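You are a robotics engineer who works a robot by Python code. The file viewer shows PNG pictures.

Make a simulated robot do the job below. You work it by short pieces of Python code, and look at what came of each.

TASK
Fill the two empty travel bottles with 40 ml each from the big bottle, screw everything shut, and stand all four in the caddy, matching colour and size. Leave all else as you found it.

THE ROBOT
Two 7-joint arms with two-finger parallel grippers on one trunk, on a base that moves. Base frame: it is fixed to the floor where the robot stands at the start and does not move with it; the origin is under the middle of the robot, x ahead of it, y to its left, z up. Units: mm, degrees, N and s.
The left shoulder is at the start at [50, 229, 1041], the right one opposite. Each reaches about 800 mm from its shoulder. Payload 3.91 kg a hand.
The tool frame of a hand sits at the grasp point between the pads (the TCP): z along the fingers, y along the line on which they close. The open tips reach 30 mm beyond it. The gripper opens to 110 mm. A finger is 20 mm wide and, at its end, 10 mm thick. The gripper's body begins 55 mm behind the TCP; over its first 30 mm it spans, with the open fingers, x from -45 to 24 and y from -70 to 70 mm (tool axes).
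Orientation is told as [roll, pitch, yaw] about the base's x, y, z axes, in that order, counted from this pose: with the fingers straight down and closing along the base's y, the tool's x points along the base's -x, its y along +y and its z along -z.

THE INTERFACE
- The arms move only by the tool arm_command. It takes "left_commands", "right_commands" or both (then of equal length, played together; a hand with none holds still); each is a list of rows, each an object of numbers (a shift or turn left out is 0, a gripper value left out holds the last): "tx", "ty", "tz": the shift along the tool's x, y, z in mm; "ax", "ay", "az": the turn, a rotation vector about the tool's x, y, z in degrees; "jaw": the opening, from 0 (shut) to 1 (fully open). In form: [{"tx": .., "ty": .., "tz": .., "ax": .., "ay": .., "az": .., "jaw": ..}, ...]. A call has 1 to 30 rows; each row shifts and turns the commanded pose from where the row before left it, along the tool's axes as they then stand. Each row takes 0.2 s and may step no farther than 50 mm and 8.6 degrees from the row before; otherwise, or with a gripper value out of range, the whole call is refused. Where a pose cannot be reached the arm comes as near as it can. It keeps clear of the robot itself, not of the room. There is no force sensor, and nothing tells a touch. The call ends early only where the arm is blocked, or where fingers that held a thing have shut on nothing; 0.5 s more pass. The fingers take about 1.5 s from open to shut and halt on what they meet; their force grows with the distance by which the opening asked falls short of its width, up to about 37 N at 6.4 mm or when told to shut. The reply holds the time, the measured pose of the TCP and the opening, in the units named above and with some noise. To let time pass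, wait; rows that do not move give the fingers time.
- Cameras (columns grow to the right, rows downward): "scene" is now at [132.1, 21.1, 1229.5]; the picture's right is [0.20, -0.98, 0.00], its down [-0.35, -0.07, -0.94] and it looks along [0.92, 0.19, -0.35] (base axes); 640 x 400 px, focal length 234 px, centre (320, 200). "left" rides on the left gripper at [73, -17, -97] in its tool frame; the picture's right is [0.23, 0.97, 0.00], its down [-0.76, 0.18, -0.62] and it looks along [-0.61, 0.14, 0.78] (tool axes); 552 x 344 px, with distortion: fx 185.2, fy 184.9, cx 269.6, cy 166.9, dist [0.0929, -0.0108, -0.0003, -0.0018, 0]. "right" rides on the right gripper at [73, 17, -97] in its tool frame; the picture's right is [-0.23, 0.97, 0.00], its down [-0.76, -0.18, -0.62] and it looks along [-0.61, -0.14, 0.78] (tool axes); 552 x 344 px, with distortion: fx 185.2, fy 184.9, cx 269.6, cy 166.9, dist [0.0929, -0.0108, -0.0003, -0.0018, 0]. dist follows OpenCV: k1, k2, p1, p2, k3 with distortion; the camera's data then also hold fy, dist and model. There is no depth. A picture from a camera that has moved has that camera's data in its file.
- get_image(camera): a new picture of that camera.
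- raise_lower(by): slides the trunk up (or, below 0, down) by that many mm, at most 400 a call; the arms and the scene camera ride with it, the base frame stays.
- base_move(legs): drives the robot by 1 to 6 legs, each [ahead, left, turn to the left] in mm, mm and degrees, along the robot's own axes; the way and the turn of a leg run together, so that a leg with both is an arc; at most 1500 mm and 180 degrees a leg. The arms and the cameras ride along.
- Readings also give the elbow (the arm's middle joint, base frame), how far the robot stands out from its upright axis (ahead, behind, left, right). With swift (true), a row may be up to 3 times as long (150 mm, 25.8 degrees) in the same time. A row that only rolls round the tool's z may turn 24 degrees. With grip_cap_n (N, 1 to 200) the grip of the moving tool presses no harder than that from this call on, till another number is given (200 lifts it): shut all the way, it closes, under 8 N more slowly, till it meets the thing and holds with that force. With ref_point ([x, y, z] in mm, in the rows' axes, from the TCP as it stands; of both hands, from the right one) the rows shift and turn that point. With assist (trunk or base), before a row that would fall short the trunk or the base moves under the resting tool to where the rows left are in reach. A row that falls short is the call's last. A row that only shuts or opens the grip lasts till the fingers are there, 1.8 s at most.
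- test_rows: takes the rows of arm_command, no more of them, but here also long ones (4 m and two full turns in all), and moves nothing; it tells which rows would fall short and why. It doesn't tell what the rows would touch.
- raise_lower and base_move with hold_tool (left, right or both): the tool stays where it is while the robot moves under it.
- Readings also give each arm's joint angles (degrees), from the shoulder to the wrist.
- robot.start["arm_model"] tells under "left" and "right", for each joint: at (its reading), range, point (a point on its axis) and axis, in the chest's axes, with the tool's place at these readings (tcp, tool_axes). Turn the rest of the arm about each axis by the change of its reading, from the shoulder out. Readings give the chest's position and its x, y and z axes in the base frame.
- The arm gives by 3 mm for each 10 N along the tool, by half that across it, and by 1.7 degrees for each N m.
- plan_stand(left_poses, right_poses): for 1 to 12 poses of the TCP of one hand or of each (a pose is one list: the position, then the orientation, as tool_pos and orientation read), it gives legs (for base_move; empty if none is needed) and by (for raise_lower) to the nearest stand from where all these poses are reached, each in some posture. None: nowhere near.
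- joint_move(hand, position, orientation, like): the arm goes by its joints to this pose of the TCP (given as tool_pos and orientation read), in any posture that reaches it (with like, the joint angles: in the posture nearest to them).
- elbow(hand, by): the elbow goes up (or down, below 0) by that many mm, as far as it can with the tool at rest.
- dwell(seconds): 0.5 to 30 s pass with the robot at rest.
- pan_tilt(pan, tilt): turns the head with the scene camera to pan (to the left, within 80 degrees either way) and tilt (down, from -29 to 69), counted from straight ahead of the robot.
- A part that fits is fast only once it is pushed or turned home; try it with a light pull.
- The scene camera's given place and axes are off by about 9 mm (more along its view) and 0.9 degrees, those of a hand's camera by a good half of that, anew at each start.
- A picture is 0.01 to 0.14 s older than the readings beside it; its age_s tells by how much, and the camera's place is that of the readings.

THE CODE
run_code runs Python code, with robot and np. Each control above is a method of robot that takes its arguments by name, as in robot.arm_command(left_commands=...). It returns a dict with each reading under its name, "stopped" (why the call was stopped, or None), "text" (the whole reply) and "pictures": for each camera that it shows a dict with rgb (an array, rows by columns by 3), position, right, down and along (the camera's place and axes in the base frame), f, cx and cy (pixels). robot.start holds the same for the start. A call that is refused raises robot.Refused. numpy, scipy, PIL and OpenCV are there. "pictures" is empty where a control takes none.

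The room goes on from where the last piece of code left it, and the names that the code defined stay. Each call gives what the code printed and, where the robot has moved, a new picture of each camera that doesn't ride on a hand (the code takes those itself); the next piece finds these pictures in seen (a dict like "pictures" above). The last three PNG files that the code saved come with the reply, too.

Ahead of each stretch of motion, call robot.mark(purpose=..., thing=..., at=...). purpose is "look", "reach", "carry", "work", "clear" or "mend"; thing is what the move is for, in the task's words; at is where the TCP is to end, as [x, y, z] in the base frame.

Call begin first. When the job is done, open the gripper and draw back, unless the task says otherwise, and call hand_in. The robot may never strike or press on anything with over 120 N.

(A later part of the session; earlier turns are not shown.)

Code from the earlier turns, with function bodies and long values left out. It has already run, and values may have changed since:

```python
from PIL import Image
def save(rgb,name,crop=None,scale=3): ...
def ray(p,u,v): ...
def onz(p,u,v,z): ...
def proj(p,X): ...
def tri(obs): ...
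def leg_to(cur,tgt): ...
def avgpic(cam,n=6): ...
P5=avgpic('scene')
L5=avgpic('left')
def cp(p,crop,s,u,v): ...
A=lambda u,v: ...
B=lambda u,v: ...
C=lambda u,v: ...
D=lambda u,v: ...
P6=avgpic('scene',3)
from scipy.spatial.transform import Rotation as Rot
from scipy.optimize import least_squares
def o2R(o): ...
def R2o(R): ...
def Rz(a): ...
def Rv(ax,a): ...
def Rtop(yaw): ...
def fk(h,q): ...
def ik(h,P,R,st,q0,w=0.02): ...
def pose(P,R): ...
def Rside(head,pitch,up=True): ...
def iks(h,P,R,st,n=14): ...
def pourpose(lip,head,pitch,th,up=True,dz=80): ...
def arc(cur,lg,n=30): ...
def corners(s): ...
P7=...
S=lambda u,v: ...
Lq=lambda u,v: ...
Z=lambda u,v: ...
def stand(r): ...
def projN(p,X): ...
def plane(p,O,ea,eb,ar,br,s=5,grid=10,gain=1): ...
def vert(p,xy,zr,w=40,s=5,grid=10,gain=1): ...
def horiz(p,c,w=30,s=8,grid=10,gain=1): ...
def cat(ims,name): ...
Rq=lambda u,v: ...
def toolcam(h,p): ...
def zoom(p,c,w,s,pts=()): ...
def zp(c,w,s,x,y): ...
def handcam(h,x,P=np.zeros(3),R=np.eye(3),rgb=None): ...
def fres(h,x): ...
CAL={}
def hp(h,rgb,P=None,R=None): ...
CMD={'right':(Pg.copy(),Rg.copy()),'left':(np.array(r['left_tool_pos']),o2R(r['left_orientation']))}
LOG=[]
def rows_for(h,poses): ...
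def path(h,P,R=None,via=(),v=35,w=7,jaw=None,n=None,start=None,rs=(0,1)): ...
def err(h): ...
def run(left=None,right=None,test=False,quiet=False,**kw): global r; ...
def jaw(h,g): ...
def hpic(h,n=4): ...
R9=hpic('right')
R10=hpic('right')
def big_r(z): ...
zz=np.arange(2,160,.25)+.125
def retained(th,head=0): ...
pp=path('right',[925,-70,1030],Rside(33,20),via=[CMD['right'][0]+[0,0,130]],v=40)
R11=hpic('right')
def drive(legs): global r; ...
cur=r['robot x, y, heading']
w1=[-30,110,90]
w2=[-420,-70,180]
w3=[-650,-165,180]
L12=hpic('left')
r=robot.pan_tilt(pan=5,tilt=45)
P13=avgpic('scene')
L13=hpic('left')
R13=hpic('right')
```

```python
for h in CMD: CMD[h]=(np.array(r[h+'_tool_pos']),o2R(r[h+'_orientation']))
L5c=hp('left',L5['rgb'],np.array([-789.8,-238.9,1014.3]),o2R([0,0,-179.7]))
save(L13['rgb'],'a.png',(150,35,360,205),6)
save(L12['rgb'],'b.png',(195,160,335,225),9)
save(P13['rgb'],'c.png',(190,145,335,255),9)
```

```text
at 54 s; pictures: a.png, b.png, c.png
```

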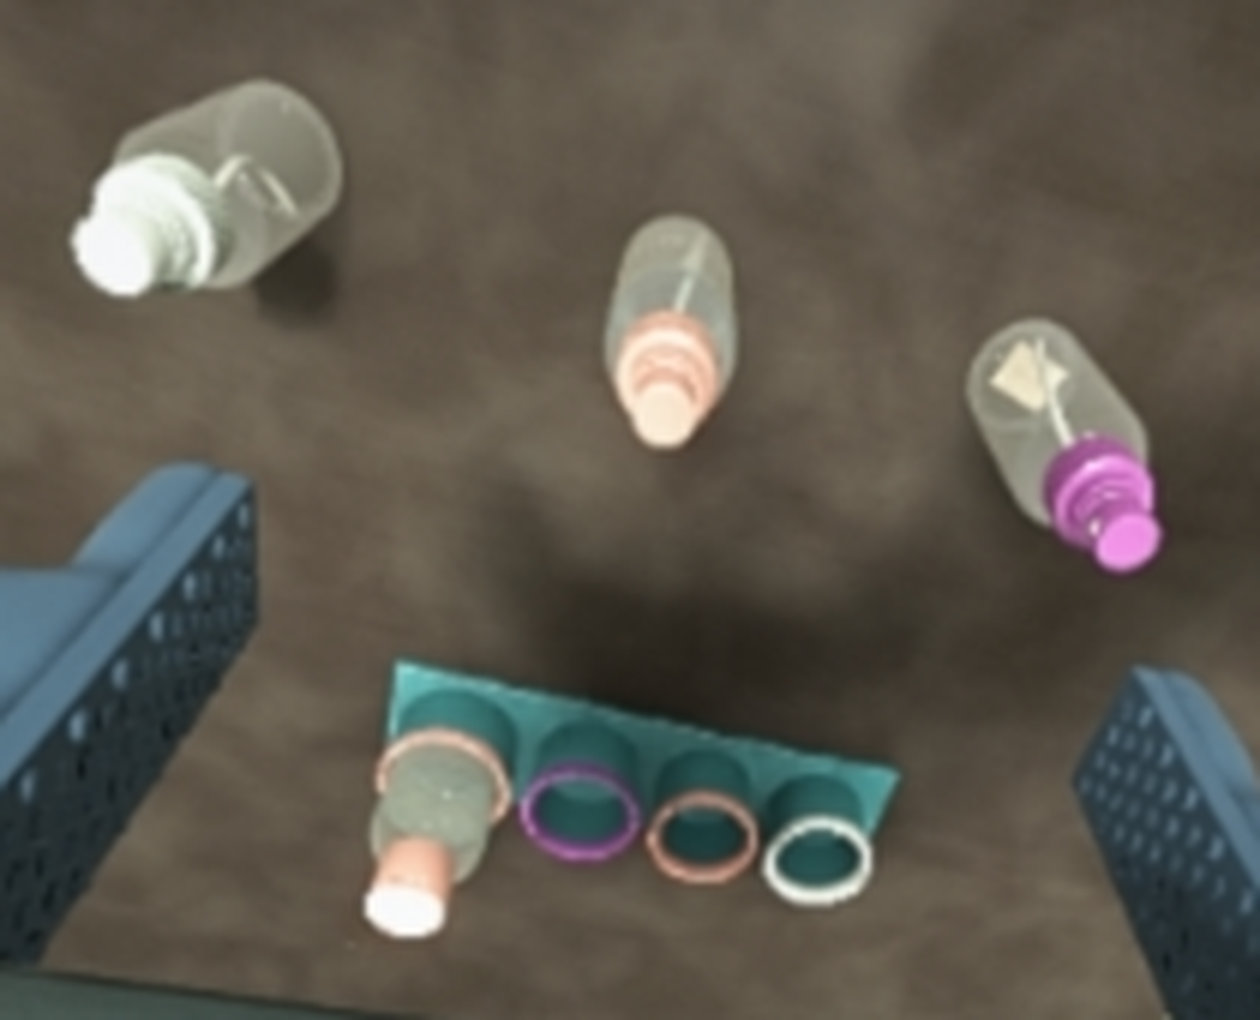

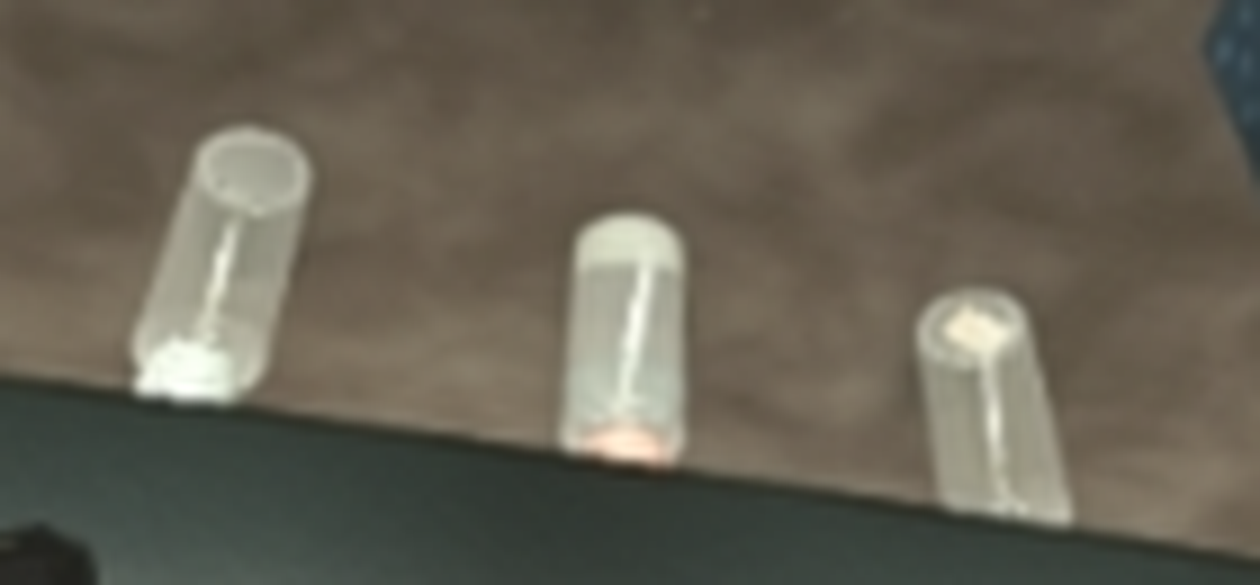

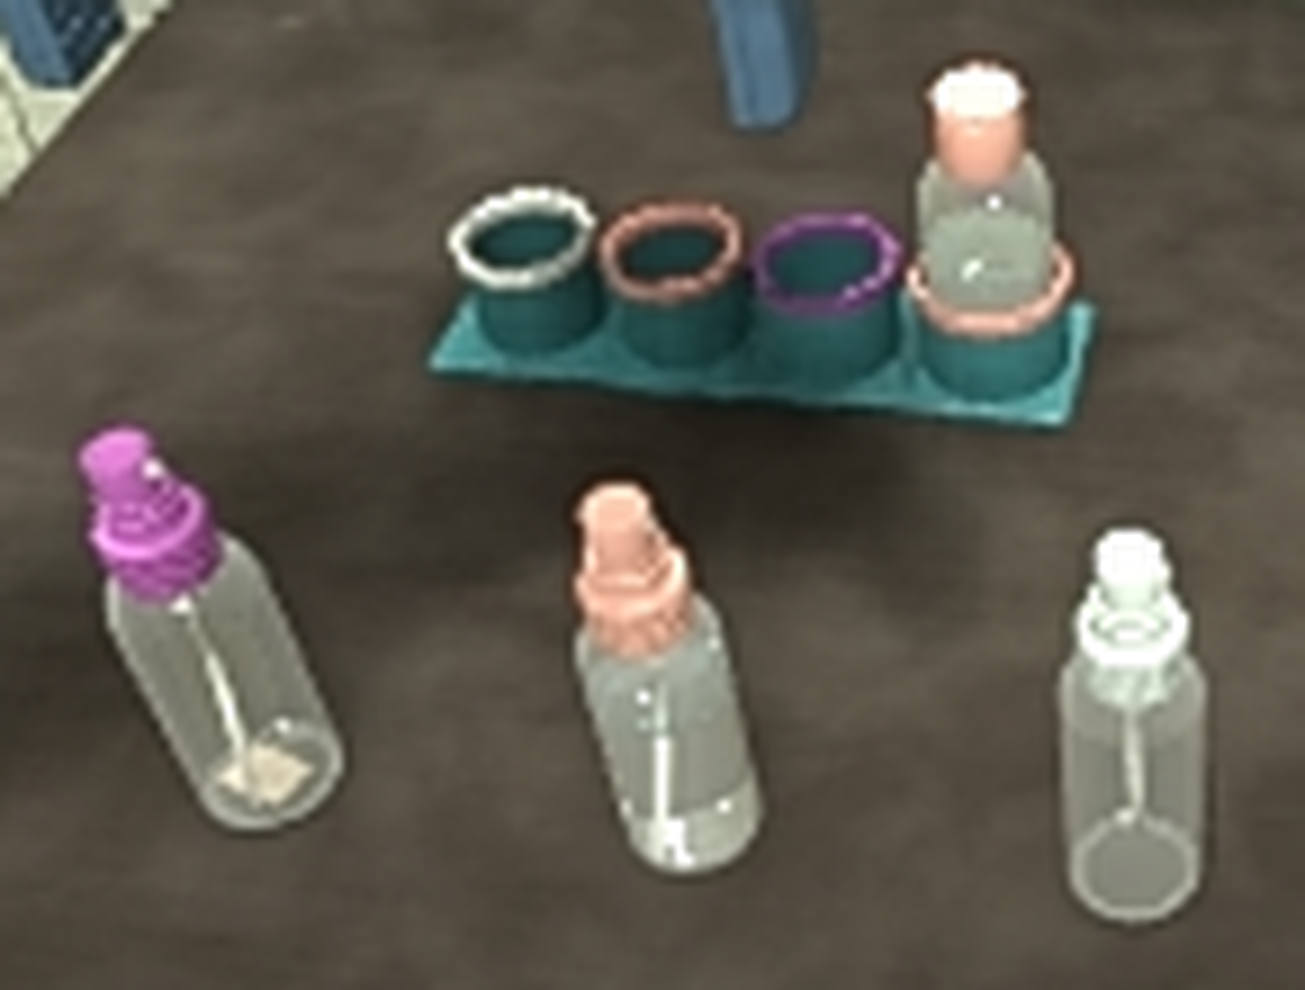

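```python
PIC={};OBS=[]
def add(name,p,crop,s,**pts):
    PIC[name]=p
    for k,(u,v) in pts.items(): OBS.append((name,k,np.array([crop[0]+u/s-.5,crop[1]+v/s-.5])))
add('L13',L13,(150,35),6,wb=(278,157),wt=(115,256),st=(663,413),pb=(1030,375),pt=(1128,541),cfr=(398,660),cfl=(901,772),rw=(818,860),rs=(701,836),rp=(580,812),ft=(404,910))
add('L12',L12,(195,160),9,wb=(253,170),pb=(972,328))
add('L5',L5c,(215,170),10,wb=(220,158),pb=(998,305))
add('P13',P13,(190,145),9,pb=(270,775),pt=(116,455),st=(615,510),wb=(1135,868),wt=(1129,558),cfl=(428,366),cfr=(1068,420),rw=(523,238),rs=(672,251),rp=(827,264),ft=(977,92))
add('P5',P5,(290,150),11,pb=(197,512),wb=(893,718),st=(543,278),rw=(470,187),rs=(594,213),rp=(725,243),pt=(185,175))
add('P6',P6,(150,0),9,pb=(346,678),wb=(1075,695),pt=(125,255),rw=(492,238),rs=(634,238),cfl=(432,385))
add('R13',R13,(0,0),2,pt=(247,296))
def scam(p,x):
    M=np.c_[p['right'],p['down'],p['along']];q=dict(p);q['position']=p['position']+M@x[:3]
    M=M@Rot.from_rotvec(np.radians(x[3:6])).as_matrix();q['right'],q['down'],q['along']=M.T;return q
def bundle():
    names=sorted({o[1] for o in OBS});pn=list(PIC)
    X0=[tri([(PIC[o[0]],*o[2]) for o in OBS if o[1]==k])[0] for k in names]
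    def f(x):
        cl,cr,cs=x[:6],x[6:12],x[12:18];X=x[18:18+3*len(names)].reshape(-1,3);N=x[18+3*len(names):].reshape(-1,3)
        cams={}
        for i,n in enumerate(pn):
            p=PIC[n]
            c=handcam(p['h'],cl if p['h']=='left' else cr,p['P'],p['R']) if 'h' in p else scam(p,cs)
            c['position']=c['position']+N[i];cams[n]=c
        o=[(np.array(projN(cams[n],X[names.index(k)]))-uv)/0.4 for n,k,uv in OBS]
        return np.r_[np.ravel(o),fres('left',cl),fres('right',cr),cs[:3]/6,cs[3:]/0.55,N.ravel()/0.7]
    s=least_squares(f,np.r_[CAL['left'],CAL['right'],np.zeros(6),np.ravel(X0),np.zeros(3*len(pn))],loss='soft_l1')
    sd=np.sqrt(np.diag(np.linalg.inv(s.jac.T@s.jac)))
    print('cal',np.round(s.x[:18],2).tolist(),'rms',np.sqrt(np.mean(s.fun[:2*len(OBS)]**2))*.4)
    PT={k:s.x[18+3*i:21+3*i] for i,k in enumerate(names)}
    for i,k in enumerate(names):print(k,PT[k],sd[18+3*i:21+3*i])
    return s.x,PT
xb,PT=bundle()
```

```text
cal [-0.23, 1.58, 3.33, 0.09, 0.13, 0.05, -3.31, -0.97, 2.45, -0.5, 0.44, 0.01, -2.3, 1.16, 5.08, -0.11, -0.23, -0.23] rms 0.15582591504825838
cfl [-1229.3  -454.9   756.3] [3.  2.3 3.3]
cfr [-1224.2  -258.    756.6] [3.8 1.6 4.8]
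ft [-1252.5  -283.    852.1] [3.8 1.4 3.4]
pb [-1074.4  -440.1   756.6] [1.4 1.5 2.1]
pt [-1074.6  -439.3   870.1] [1.2 1.5 2. ]
rp [-1253.3  -332.9   787.6] [3.4 1.6 3.6]
rs [-1253.   -379.4   788.9] [3.  1.8 3. ]
rw [-1255.3  -426.5   787.8] [3.2 2.1 3.2]
st [-1072.5  -329.6   865.4] [1.2 1.1 2.2]
wb [-1071.1  -219.6   754.4] [1.5 1.2 1.9]
wt [-1070.5  -219.7   864.1] [1.3 1.3 2.1]
at 54 s; pictures: none, as the robot has not moved
```

```python
def setcal(x):
    global CS
    CAL['left']=x[:6].copy();CAL['right']=x[6:12].copy();CS=x[12:18].copy()
setcal(xb)
def re(p): return hp(p['h'],p['rgb'],p['P'],p['R']) if 'h' in p else scam(p,CS)
im=plane(re(L13),[0,0,788],[0,1.,0],[-1.,0,0],(-465,-245),(1215,1295),6);im.save('a.png')
cat([vert(re(P),PT[k][:2],(735,885),22,6,10) for P in (P5,) for k in ('pt','st')]+[vert(re(P6),PT[k][:2],(735,885),22,6,10) for k in ('st','wt','ft')],'b.png')
cat([vert(re(P13),CMD['right'][0][:2]+8*CMD['right'][1][:2,2],(915,1125),45,4.5,10)],'c.png')
```

```text
at 54 s; pictures: a.png, b.png, c.png
```

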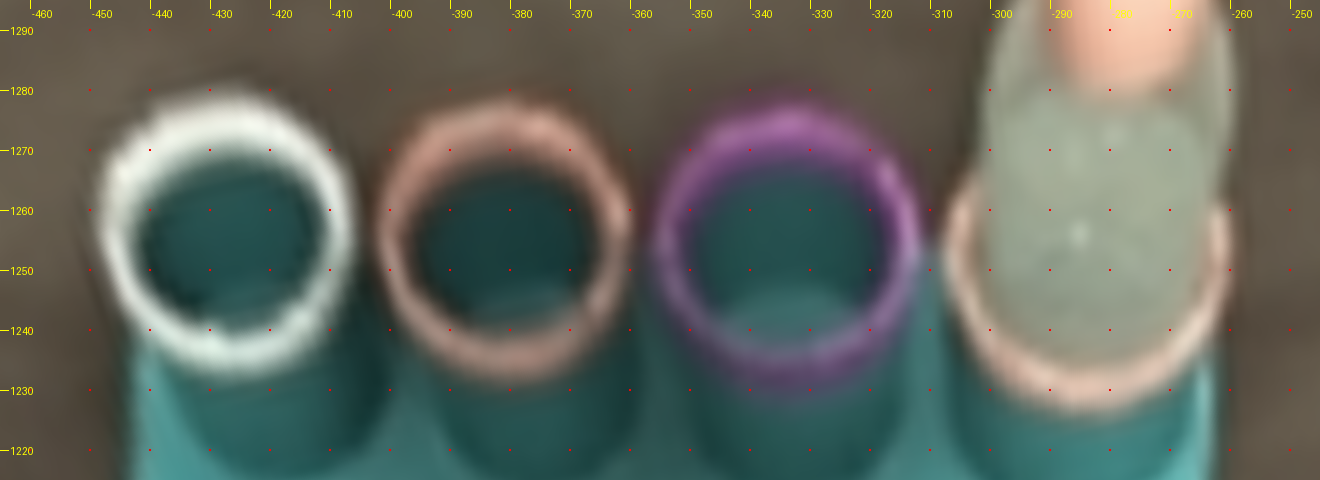

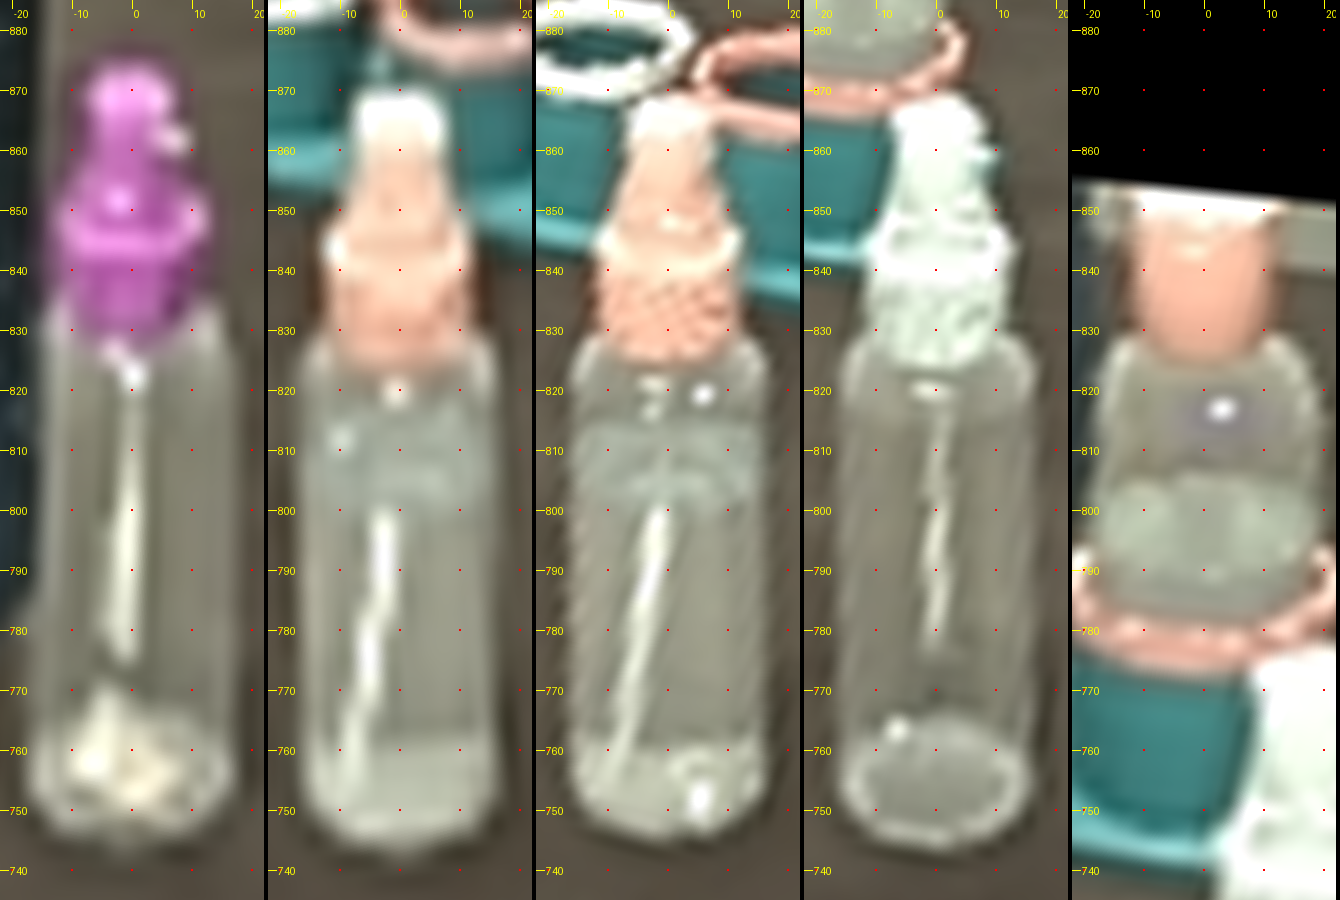

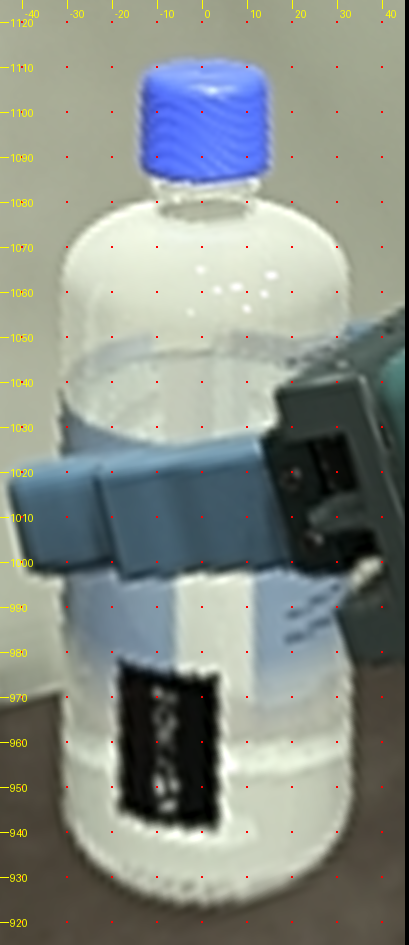

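```python
P,R=CMD['right']
a=plane(re(P13),P+R[:,1]*17,-R[:,2],R[:,0],(-40,260),(-80,130),3,20)
P,R=CMD['left']
b=plane(re(P13),P,-R[:,1],-R[:,2],(-100,100),(-40,150),3,20)
a.save('a.png');b.save('b.png')
```

```text
at 54 s; pictures: a.png, b.png
```

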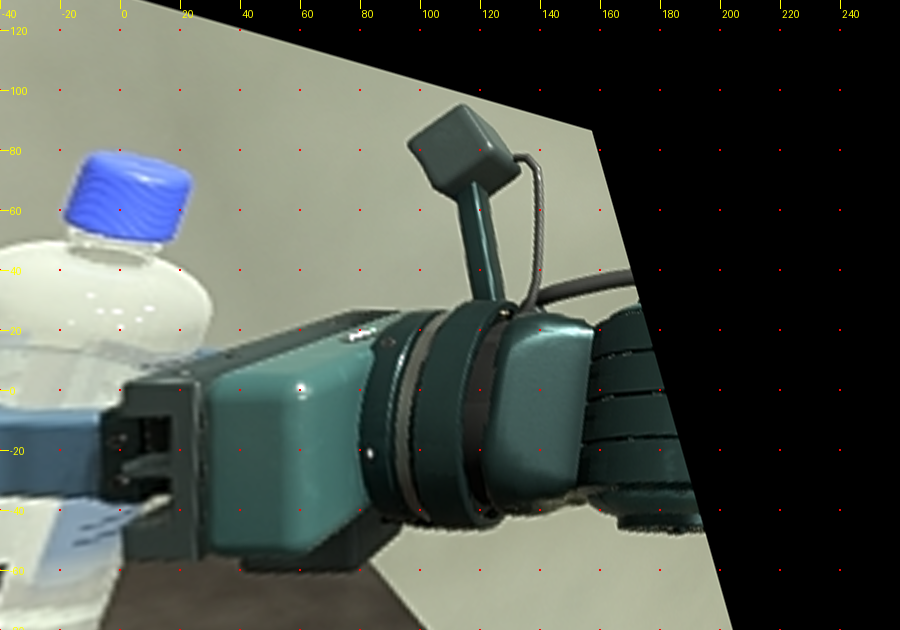

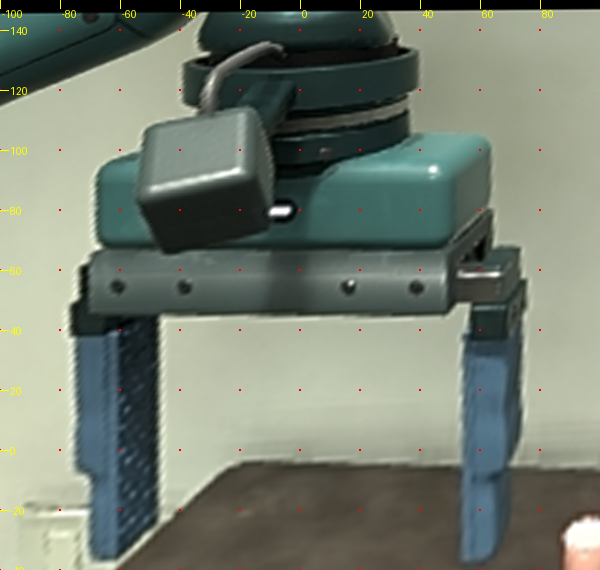

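```python
ZT=754.
def hd(a): return np.array([np.cos(np.radians(a)),np.sin(np.radians(a)),0])
def yawof(h='left'): return R2o(CMD[h][1])[2]
def spin(poses,dyaw,R_start=None,frac=(0,1)):
    # give a top-down path a yaw change (may exceed 180 deg)
    Rs=CMD['left'][1] if R_start is None else R_start;n=len(poses);out=[]
    for i,p in enumerate(poses):
        x=np.clip(((i+1)/n-frac[0])/(frac[1]-frac[0]),0,1);s=0.4*x+0.6*(0.5-0.5*np.cos(np.pi*x))
        out.append((p[0],Rz(dyaw*s)@Rs,p[2]))
    return out
BIG=np.array([-1150,-90,ZT])
Gp=BIG-7*hd(213)+[0,0,83.5]
pr=path('right',Gp+[0,0,8],Rside(213,20),via=[Gp+[0,0,120]],n=10)
pr+=path('right',Gp,start=pr[-1][:2],n=4)
pl=spin(path('left',BIG+[0,0,163+30+18],via=[[-1120,-200,1030],BIG+[0,0,270]],n=18,jaw=50),-205)
print(run(left=pl,right=pr,test=True))
robot.mark(purpose="carry",thing="big bottle",at=list(Gp))
run(left=pl,right=pr,swift=True)
L14=hpic('left');R14=hpic('right');P14=avgpic('scene')
save(L14['rgb'],'a.png',None,2);save(R14['rgb'],'b.png',None,2)
```

```text
every row is in reach
t 57.6 left [-1150.   -90.   965.] err [-1.  -1.1  0.6] [-0.  -0.1 -0.5] gap 49.5 q [100.9, -6.9, -84.3, 55.0, 96.6, -99.9, -142.2] elb [-997.4, -345.1, 1104.3] cz 1044.2
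t 57.6 right [-1144.1   -86.2   837.5] err [ 0.9 -1.1  4. ] [-0.1  0.2  0.2] gap 63.1 q [70.2, 51.4, -95.9, 122.9, -4.5, -41.0, -96.4] elb [-898.1, 286.9, 970.1] cz 1044.2
at 58 s; pictures: scene, a.png, b.png
```

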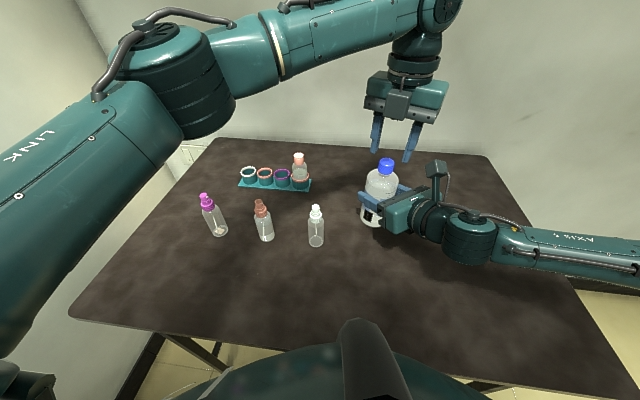

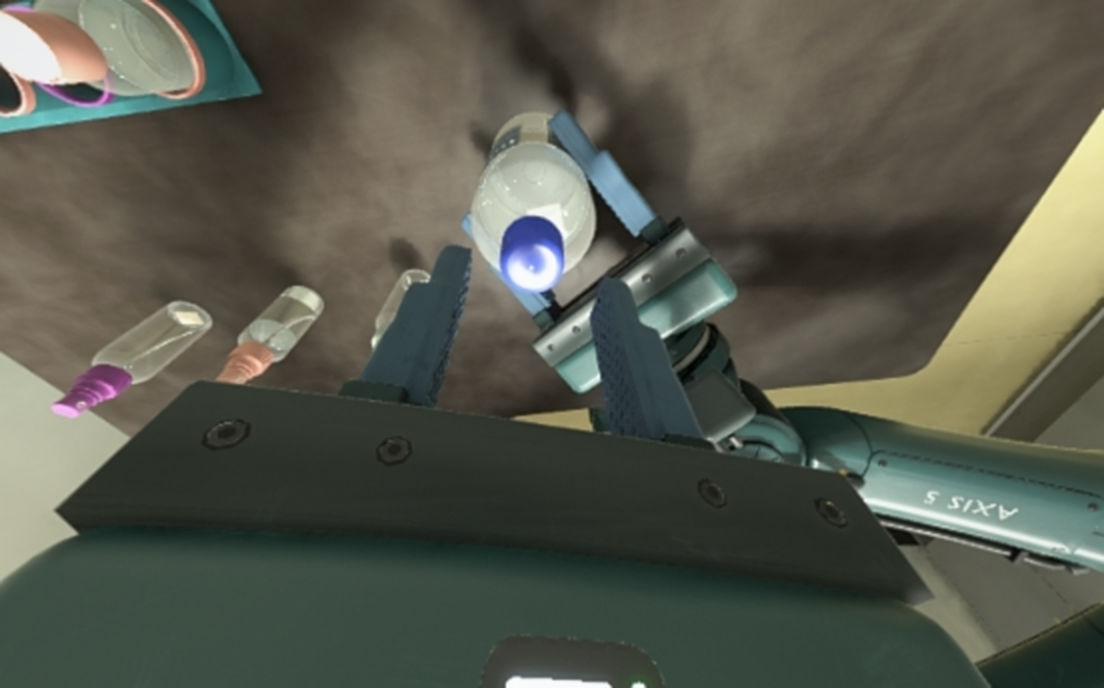

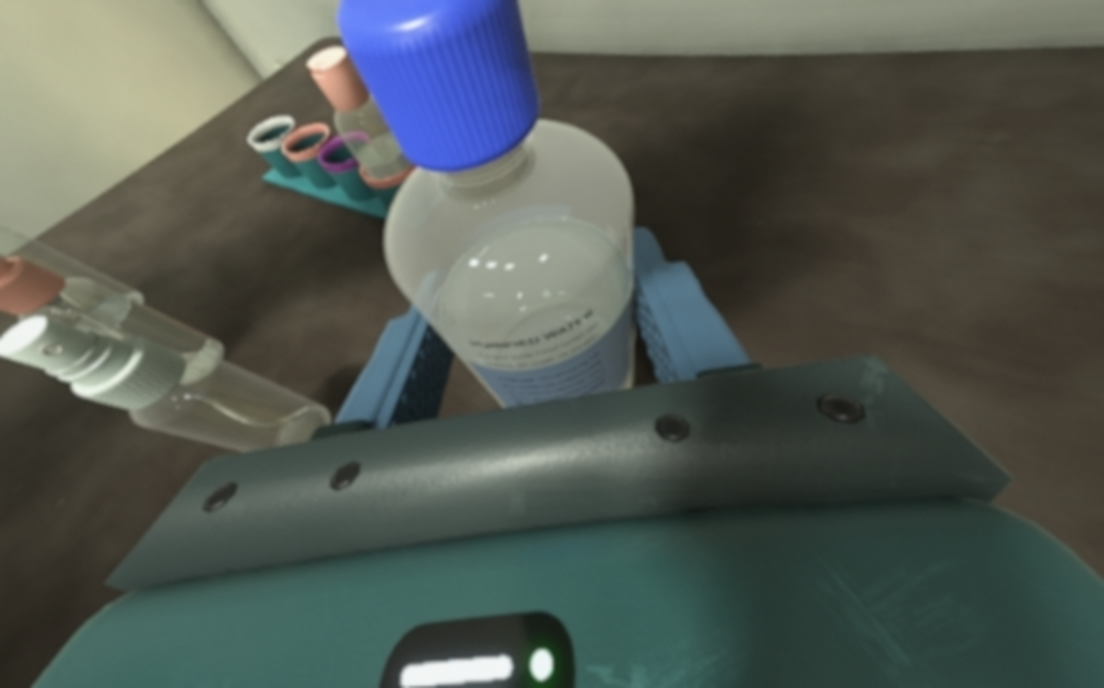

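```python
def crop(p,c,s): return Image.fromarray(p['rgb']).crop(c).resize((int((c[2]-c[0])*s),int((c[3]-c[1])*s)),Image.BICUBIC)
crop(L14,(0,0,300,220),4.5).save('a.png')
crop(R14,(0,10,280,230),4.5).save('b.png')
cat([vert(re(P14),BIG[:2],(725,980),45,4),vert(re(R14),BIG[:2],(725,980),45,4),horiz(re(L14),[-1150,-90,920],30,8)],'c.png')
```

```text
at 58 s; pictures: a.png, b.png, c.png
```

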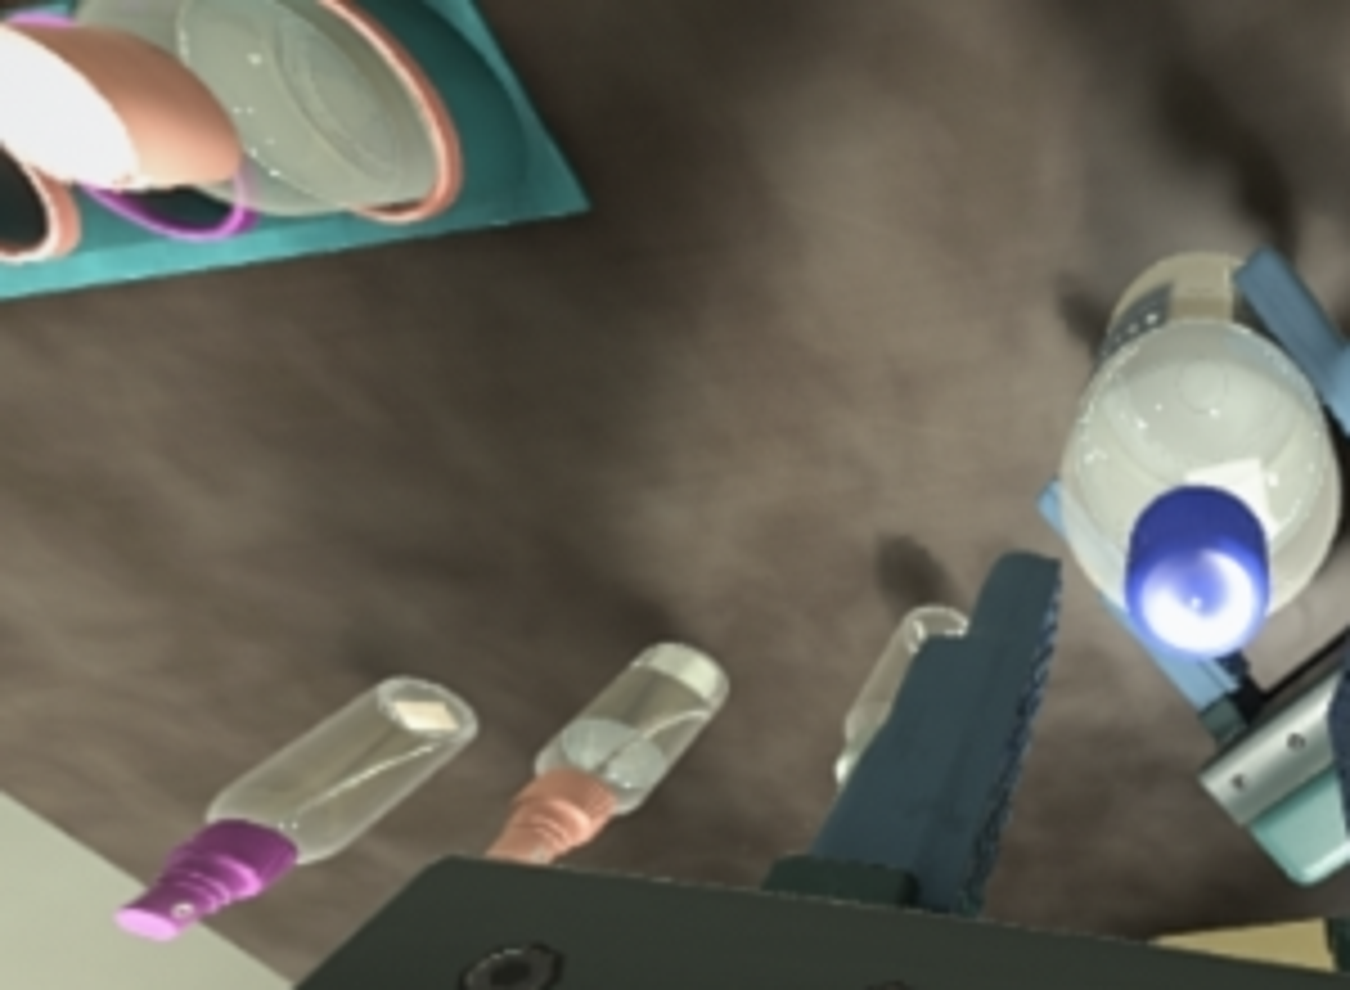

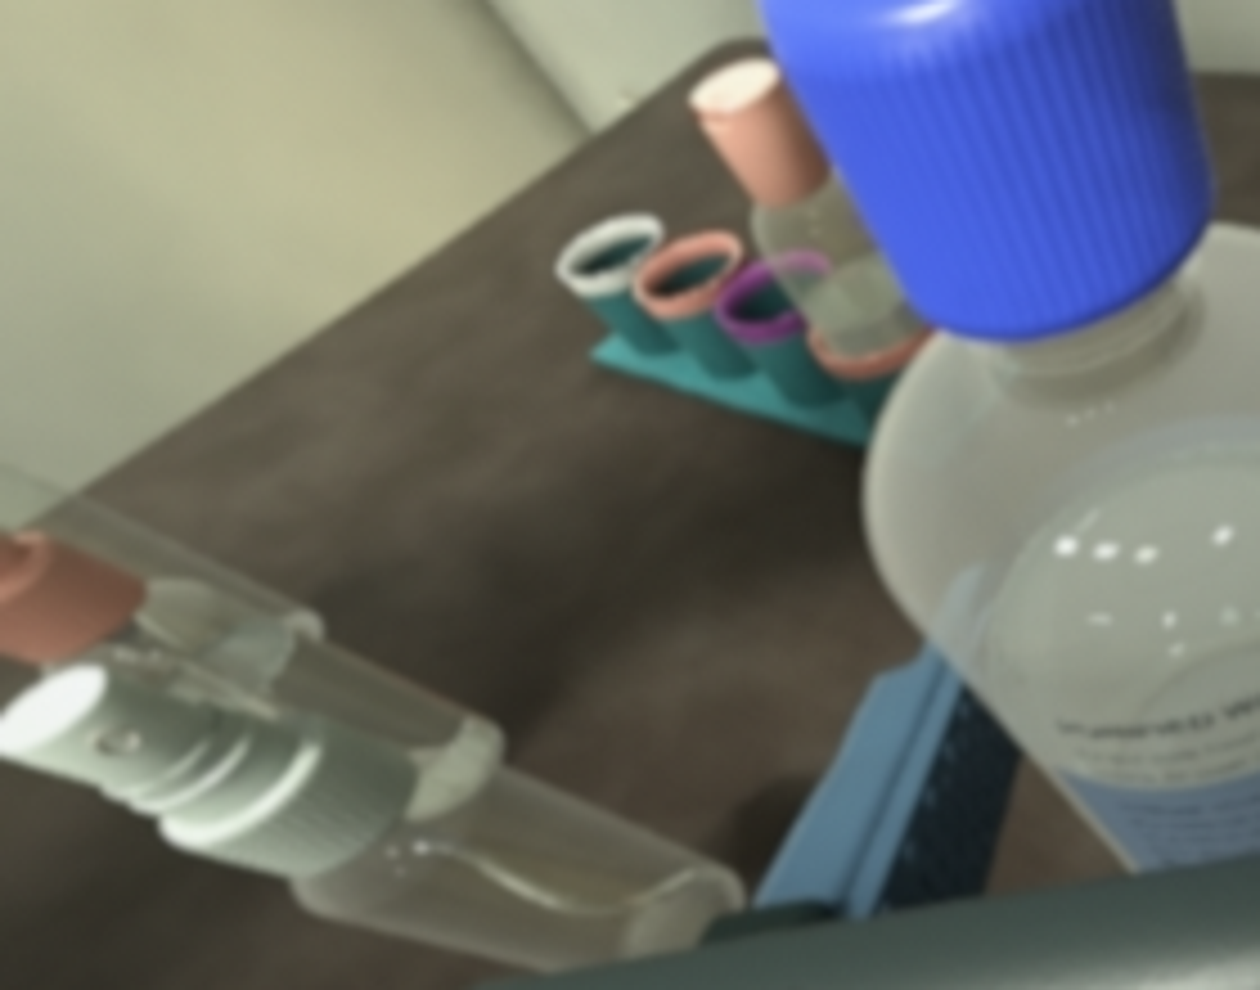

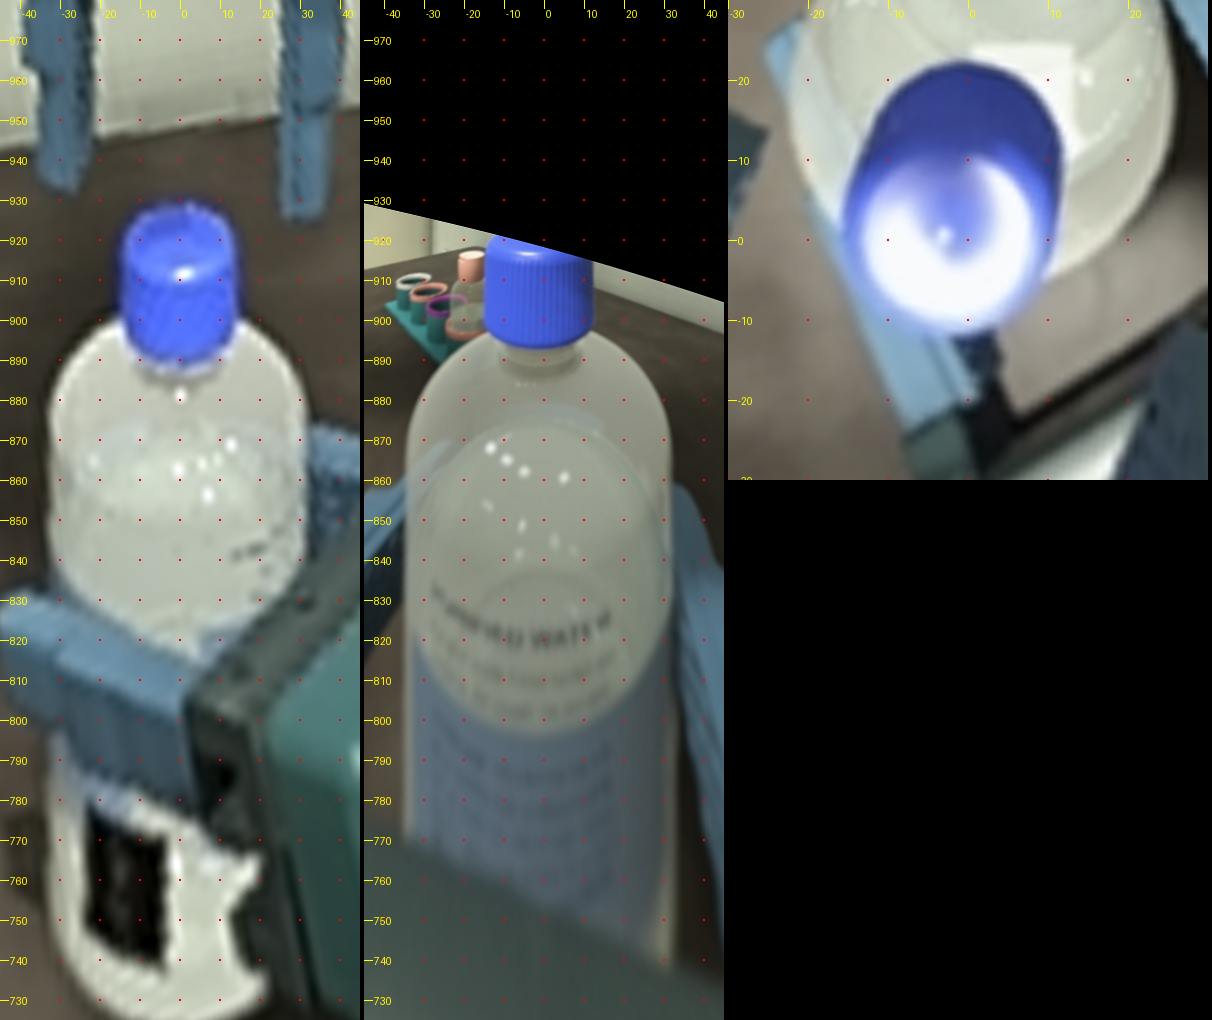

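```python
add('L14',L14,(0,0),4.5,pt=(148,923),pb=(426,713),cfr=(592,208),bt=(1196,600),bb=(1202,385))
add('R14',R14,(0,10),4.5,ft=(737,85),rw=(611,253),rs=(689,272),cfl=(589,354),wt=(52,708))
u=proj(re(P14),[-1150,-90.5,920.]);add('P14',P14,(0,0),1,bt=(u[0]+.5,u[1]+.5))
xb,PT=bundle();setcal(xb)
print(r['right_tool_pos'],r['left_tool_pos'])
```

```text
cal [-0.33, 1.39, 3.14, 0.14, 0.24, 0.05, -3.58, -1.37, 2.12, -0.32, 0.58, -0.08, -3.71, 0.94, 6.19, -0.13, -0.2, -0.28] rms 0.17110528682943785
bb [-1169.2   -88.1   852.1] [24765494.3  6205855.3 94906265.6]
bt [-1150.5   -92.7   919.7] [1.  0.8 1.5]
cfl [-1228.6  -455.5   756.2] [1.4 1.4 1.8]
cfr [-1222.6  -258.5   757.2] [0.8 1.  2. ]
ft [-1251.4  -283.8   852.3] [1.1 0.9 1.1]
pb [-1074.6  -441.3   756. ] [0.9 1.  1.5]
pt [-1075.   -440.5   868.6] [0.8 0.9 1.3]
rp [-1252.6  -333.7   787.6] [3.  1.1 3. ]
rs [-1252.6  -380.3   788.4] [1.3 1.2 1.5]
rw [-1253.9  -427.    787.8] [1.4 1.3 1.6]
st [-1072.1  -330.2   865.5] [1.  0.8 1.8]
wb [-1070.7  -220.5   754.4] [1.  0.7 1.5]
wt [-1069.8  -220.9   865.5] [0.6 0.7 0.8]
[-1143.2, -87.3, 841.5] [-1151.0, -91.1, 965.6]
at 58 s; pictures: none, as the robot has not moved
```

```python
OBS[:]=[o for o in OBS if o[1]!='bb']
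def fkw(h,rr):
    p,R,_=fk(h,rr[h+'_joint angles']);A=np.array(rr['chest axes']).T
    return A@p+rr['chest position'],A@R
for t,c,rr in LOG:
    print(t,c['right'][0],rr['right_tool_pos'],fkw('right',rr)[0],rr['chest position'],rr['trunk travel left (down, up)'],'| L',rr['left_tool_pos'],fkw('left',rr)[0])
def capc(p):
    a=p['rgb'].astype(float)[40:100,160:290];b=np.clip((a[...,2]/(a[...,0]+a[...,1]+1)*2-1.1)/0.6,0,1)
    return b.sum(),(b.sum(0)@np.arange(130))/b.sum()
for p in (R9,R10,R11,R13,R14):print(np.round(capc(p),2).tolist())
```

```text
37.5 [1180.6 -123.3  885.7] [1181.2, -122.2, 884.6] [1182.2 -122.3  885.7] [483.3, 56.0, 1042.8] [-261.0, 242.0] | L [897.5, 209.8, 1014.0] [ 897.4  209.9 1014.3]
38.9 [1180.6 -123.3  885.7] [1181.2, -121.9, 884.6] [1181.6 -121.5  884.8] [483.3, 56.1, 1042.8] [-261.0, 242.0] | L [897.6, 209.9, 1014.0] [ 897.3  210.  1014.2]
41.8 [ 925.  -70. 1030.] [926.0, -71.8, 1031.7] [ 925.3  -69.3 1030.7] [483.6, 56.1, 1042.8] [-261.0, 242.0] | L [897.8, 210.0, 1013.8] [ 897.6  210.  1014.1]
57.6 [-1144.1   -86.2   837.5] [-1143.2, -87.3, 841.5] [-1143.4   -87.1   843.7] [-649.1, -168.6, 1044.2] [-263.0, 240.0] | L [-1151.0, -91.1, 965.6] [-1150.4   -90.5   967.1]
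[3033.99, 65.92]
[3009.39, 67.99]
[2988.02, 68.56]
[3053.96, 67.6]
[3254.67, 64.49]
at 58 s; pictures: none, as the robot has not moved
```

```python
tgt=CMD['left'][0]+[0.3,-1.3,-34]
robot.mark(purpose="reach",thing="big bottle's cap",at=list(tgt))
run(left=path('left',tgt,n=4,jaw=40),right=path('right',CMD['right'][0]+[0,0,3],n=4))
L15=hpic('left');R15=hpic('right')
save(L15['rgb'],'a.png',None,2);save(R15['rgb'],'b.png',None,2)
P=np.array(r['left_tool_pos'])
cat([horiz(L15,[P[0],P[1],919.5],30,10),vert(R15,P[:2],(880,930),40,8)],'c.png')
```

```text
t 58.8 left [-1149.7   -91.3   931. ] err [-0.6 -1.2 -0.4] [-0.  -0.1 -0.5] gap 39.7 q [97.2, -5.4, -85.5, 58.5, 94.3, -97.1, -140.8] elb [-1002.7, -350.2, 1081.3] cz 1044.2
t 58.8 right [-1144.1   -86.2   840.5] err [ 0.5 -0.7  1.1] [-0.1  0.2  0.1] gap 63.1 q [70.2, 51.5, -95.9, 122.9, -4.5, -41.0, -96.3] elb [-898.1, 286.9, 970.1] cz 1044.2
at 59 s; pictures: scene, a.png, b.png, c.png
```

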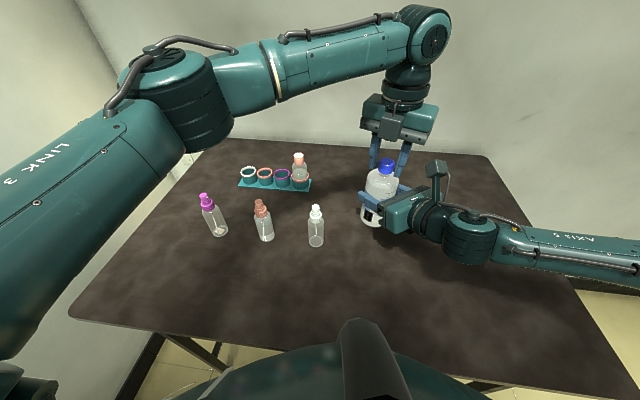

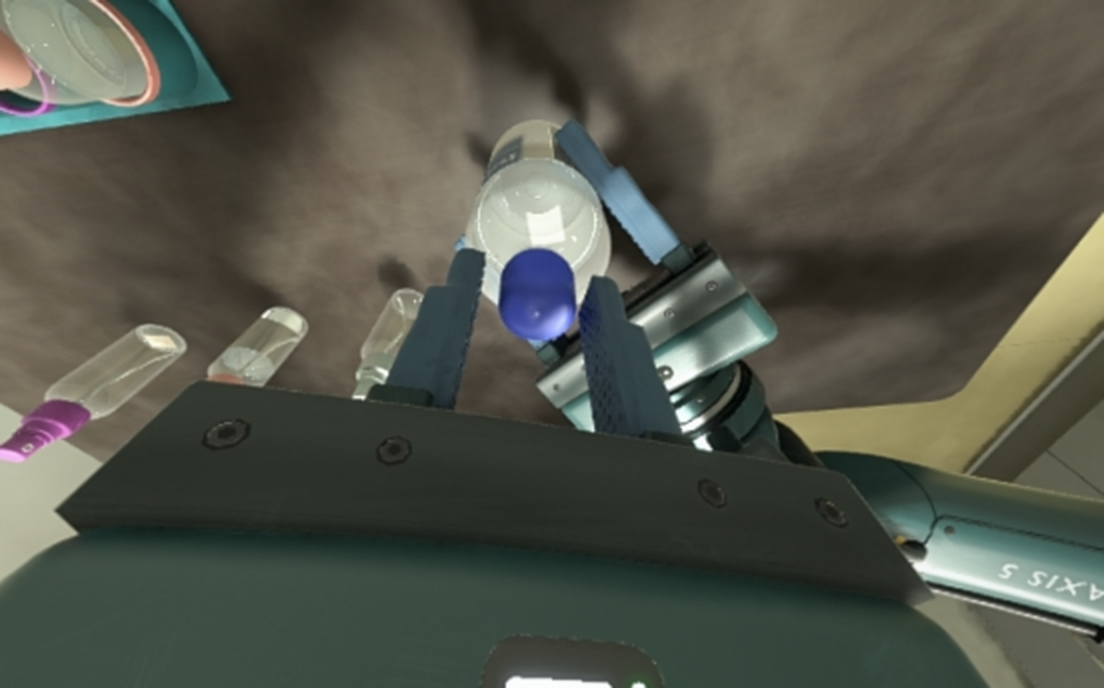

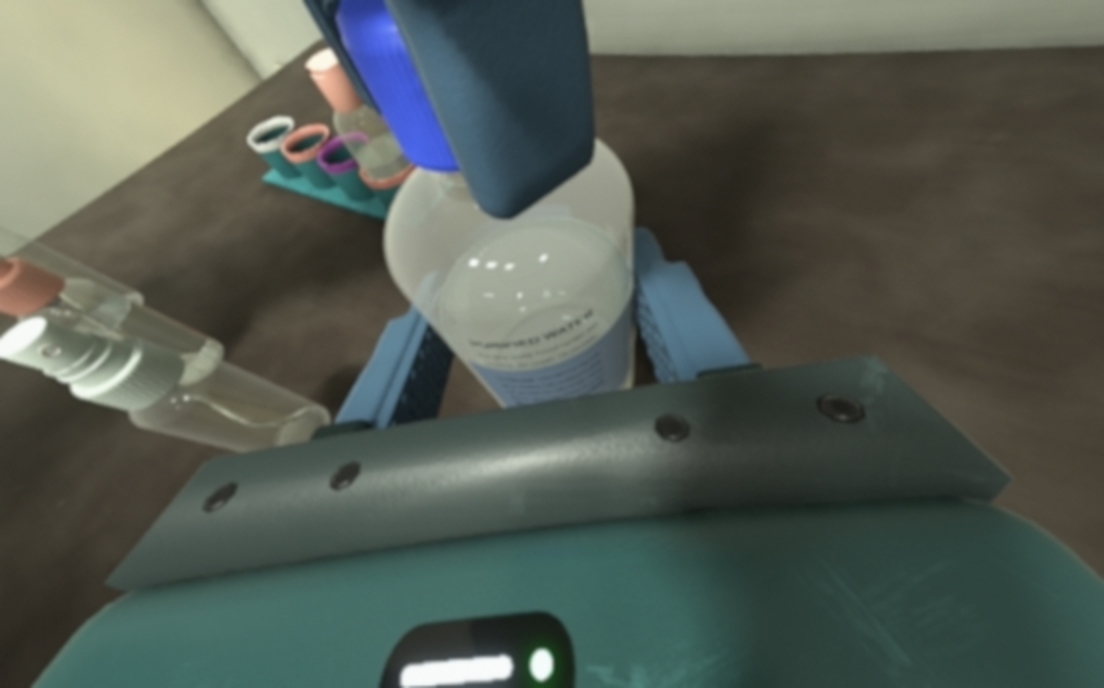

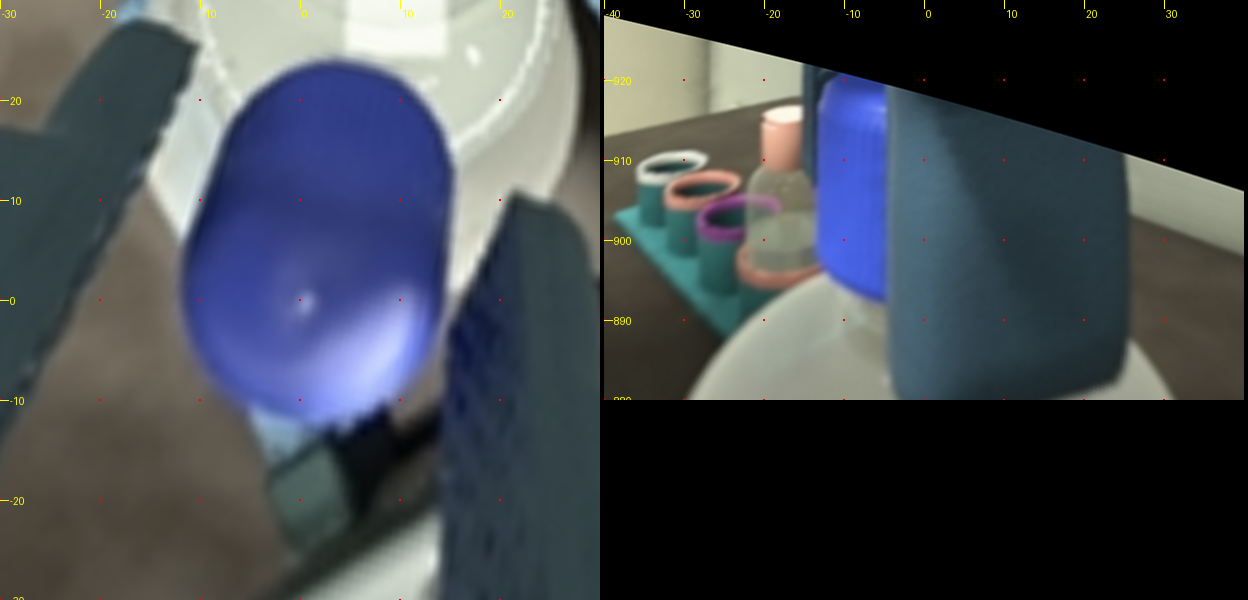

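```python
def turn(deg,dz,step=20):
    P,R=CMD['left'];n=max(1,int(np.ceil(abs(deg)/step)))
    return [(P+[0,0,dz*(i+1)/n],R@Rz(-deg*(i+1)/n),None) for i in range(n)]
robot.mark(purpose="work",thing="big bottle's cap",at=list(CMD['left'][0]+[0,0,3]))
run(left=jaw('left',0))
R16a=hpic('right')
run(left=turn(60,0.5,15),swift=True)
R16b=hpic('right');print(err('right'),r['right_finger_gap'])
cat([crop(R16a,(140,0,340,210),3),crop(R16b,(140,0,340,210),3)],'a.png')
```

```text
t 59.3 left [-1149.7   -91.3   931. ] err [-0.1 -0.8 -0.2] [ 0.  -0.1 -0.5] gap 27.3 q [97.2, -5.4, -85.5, 58.6, 94.3, -97.0, -140.7] elb [-1002.7, -350.2, 1081.3] cz 1044.2
t 60.7 left [-1149.7   -91.3   931.5] err [ 0.2  1.3 -0.8] [ 0.5  0.2 -0.1] gap 27.7 q [98.4, -5.2, -87.5, 59.0, 96.4, -95.4, -80.2] elb [-1001.1, -354.6, 1088.3] cz 1044.4
(array([ 0.7, -1. ,  1.1]), array([0.2, 0.3, 0.2])) 63.1
at 61 s; pictures: scene, a.png
```

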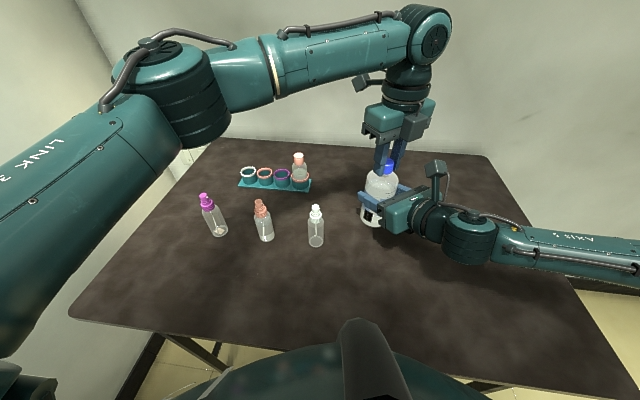

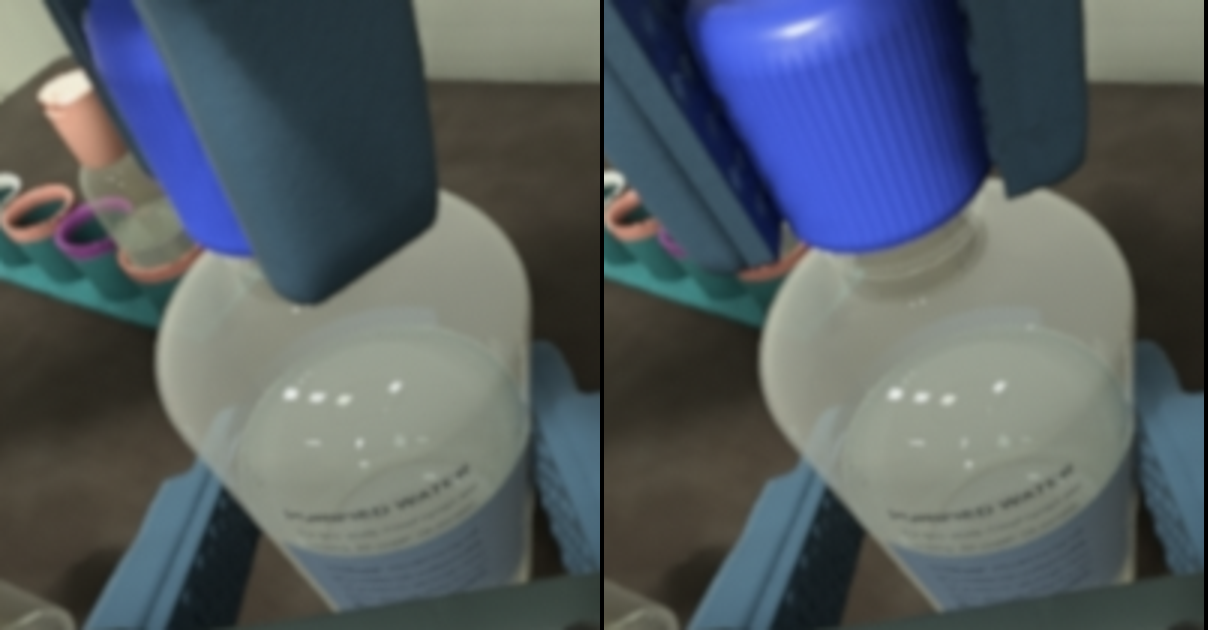

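```python
run(left=turn(244,3.5,20),swift=True)
R17=hpic('right');L17=hpic('left');print(err('right'),r['right_finger_gap'])
cat([vert(p,(-1150.3,-91.8),(875,925),25,8,5) for p in (re(R14),R16b,R17)],'a.png')
save(L17['rgb'],'b.png',None,2)
```

```text
t 63.8 left [-1149.7   -91.3   935. ] err [ 1.  -0.2 -1.8] [-0.3  0.2  0.1] gap 27.7 q [105.1, -5.7, -98.4, 58.7, 107.7, -89.7, 162.5] elb [-996.3, -350.1, 1120.2] cz 1043.8
(array([1.7, 1.3, 1.8]), array([-0.1,  0.4,  0. ])) 63.1
at 64 s; pictures: scene, a.png, b.png
```

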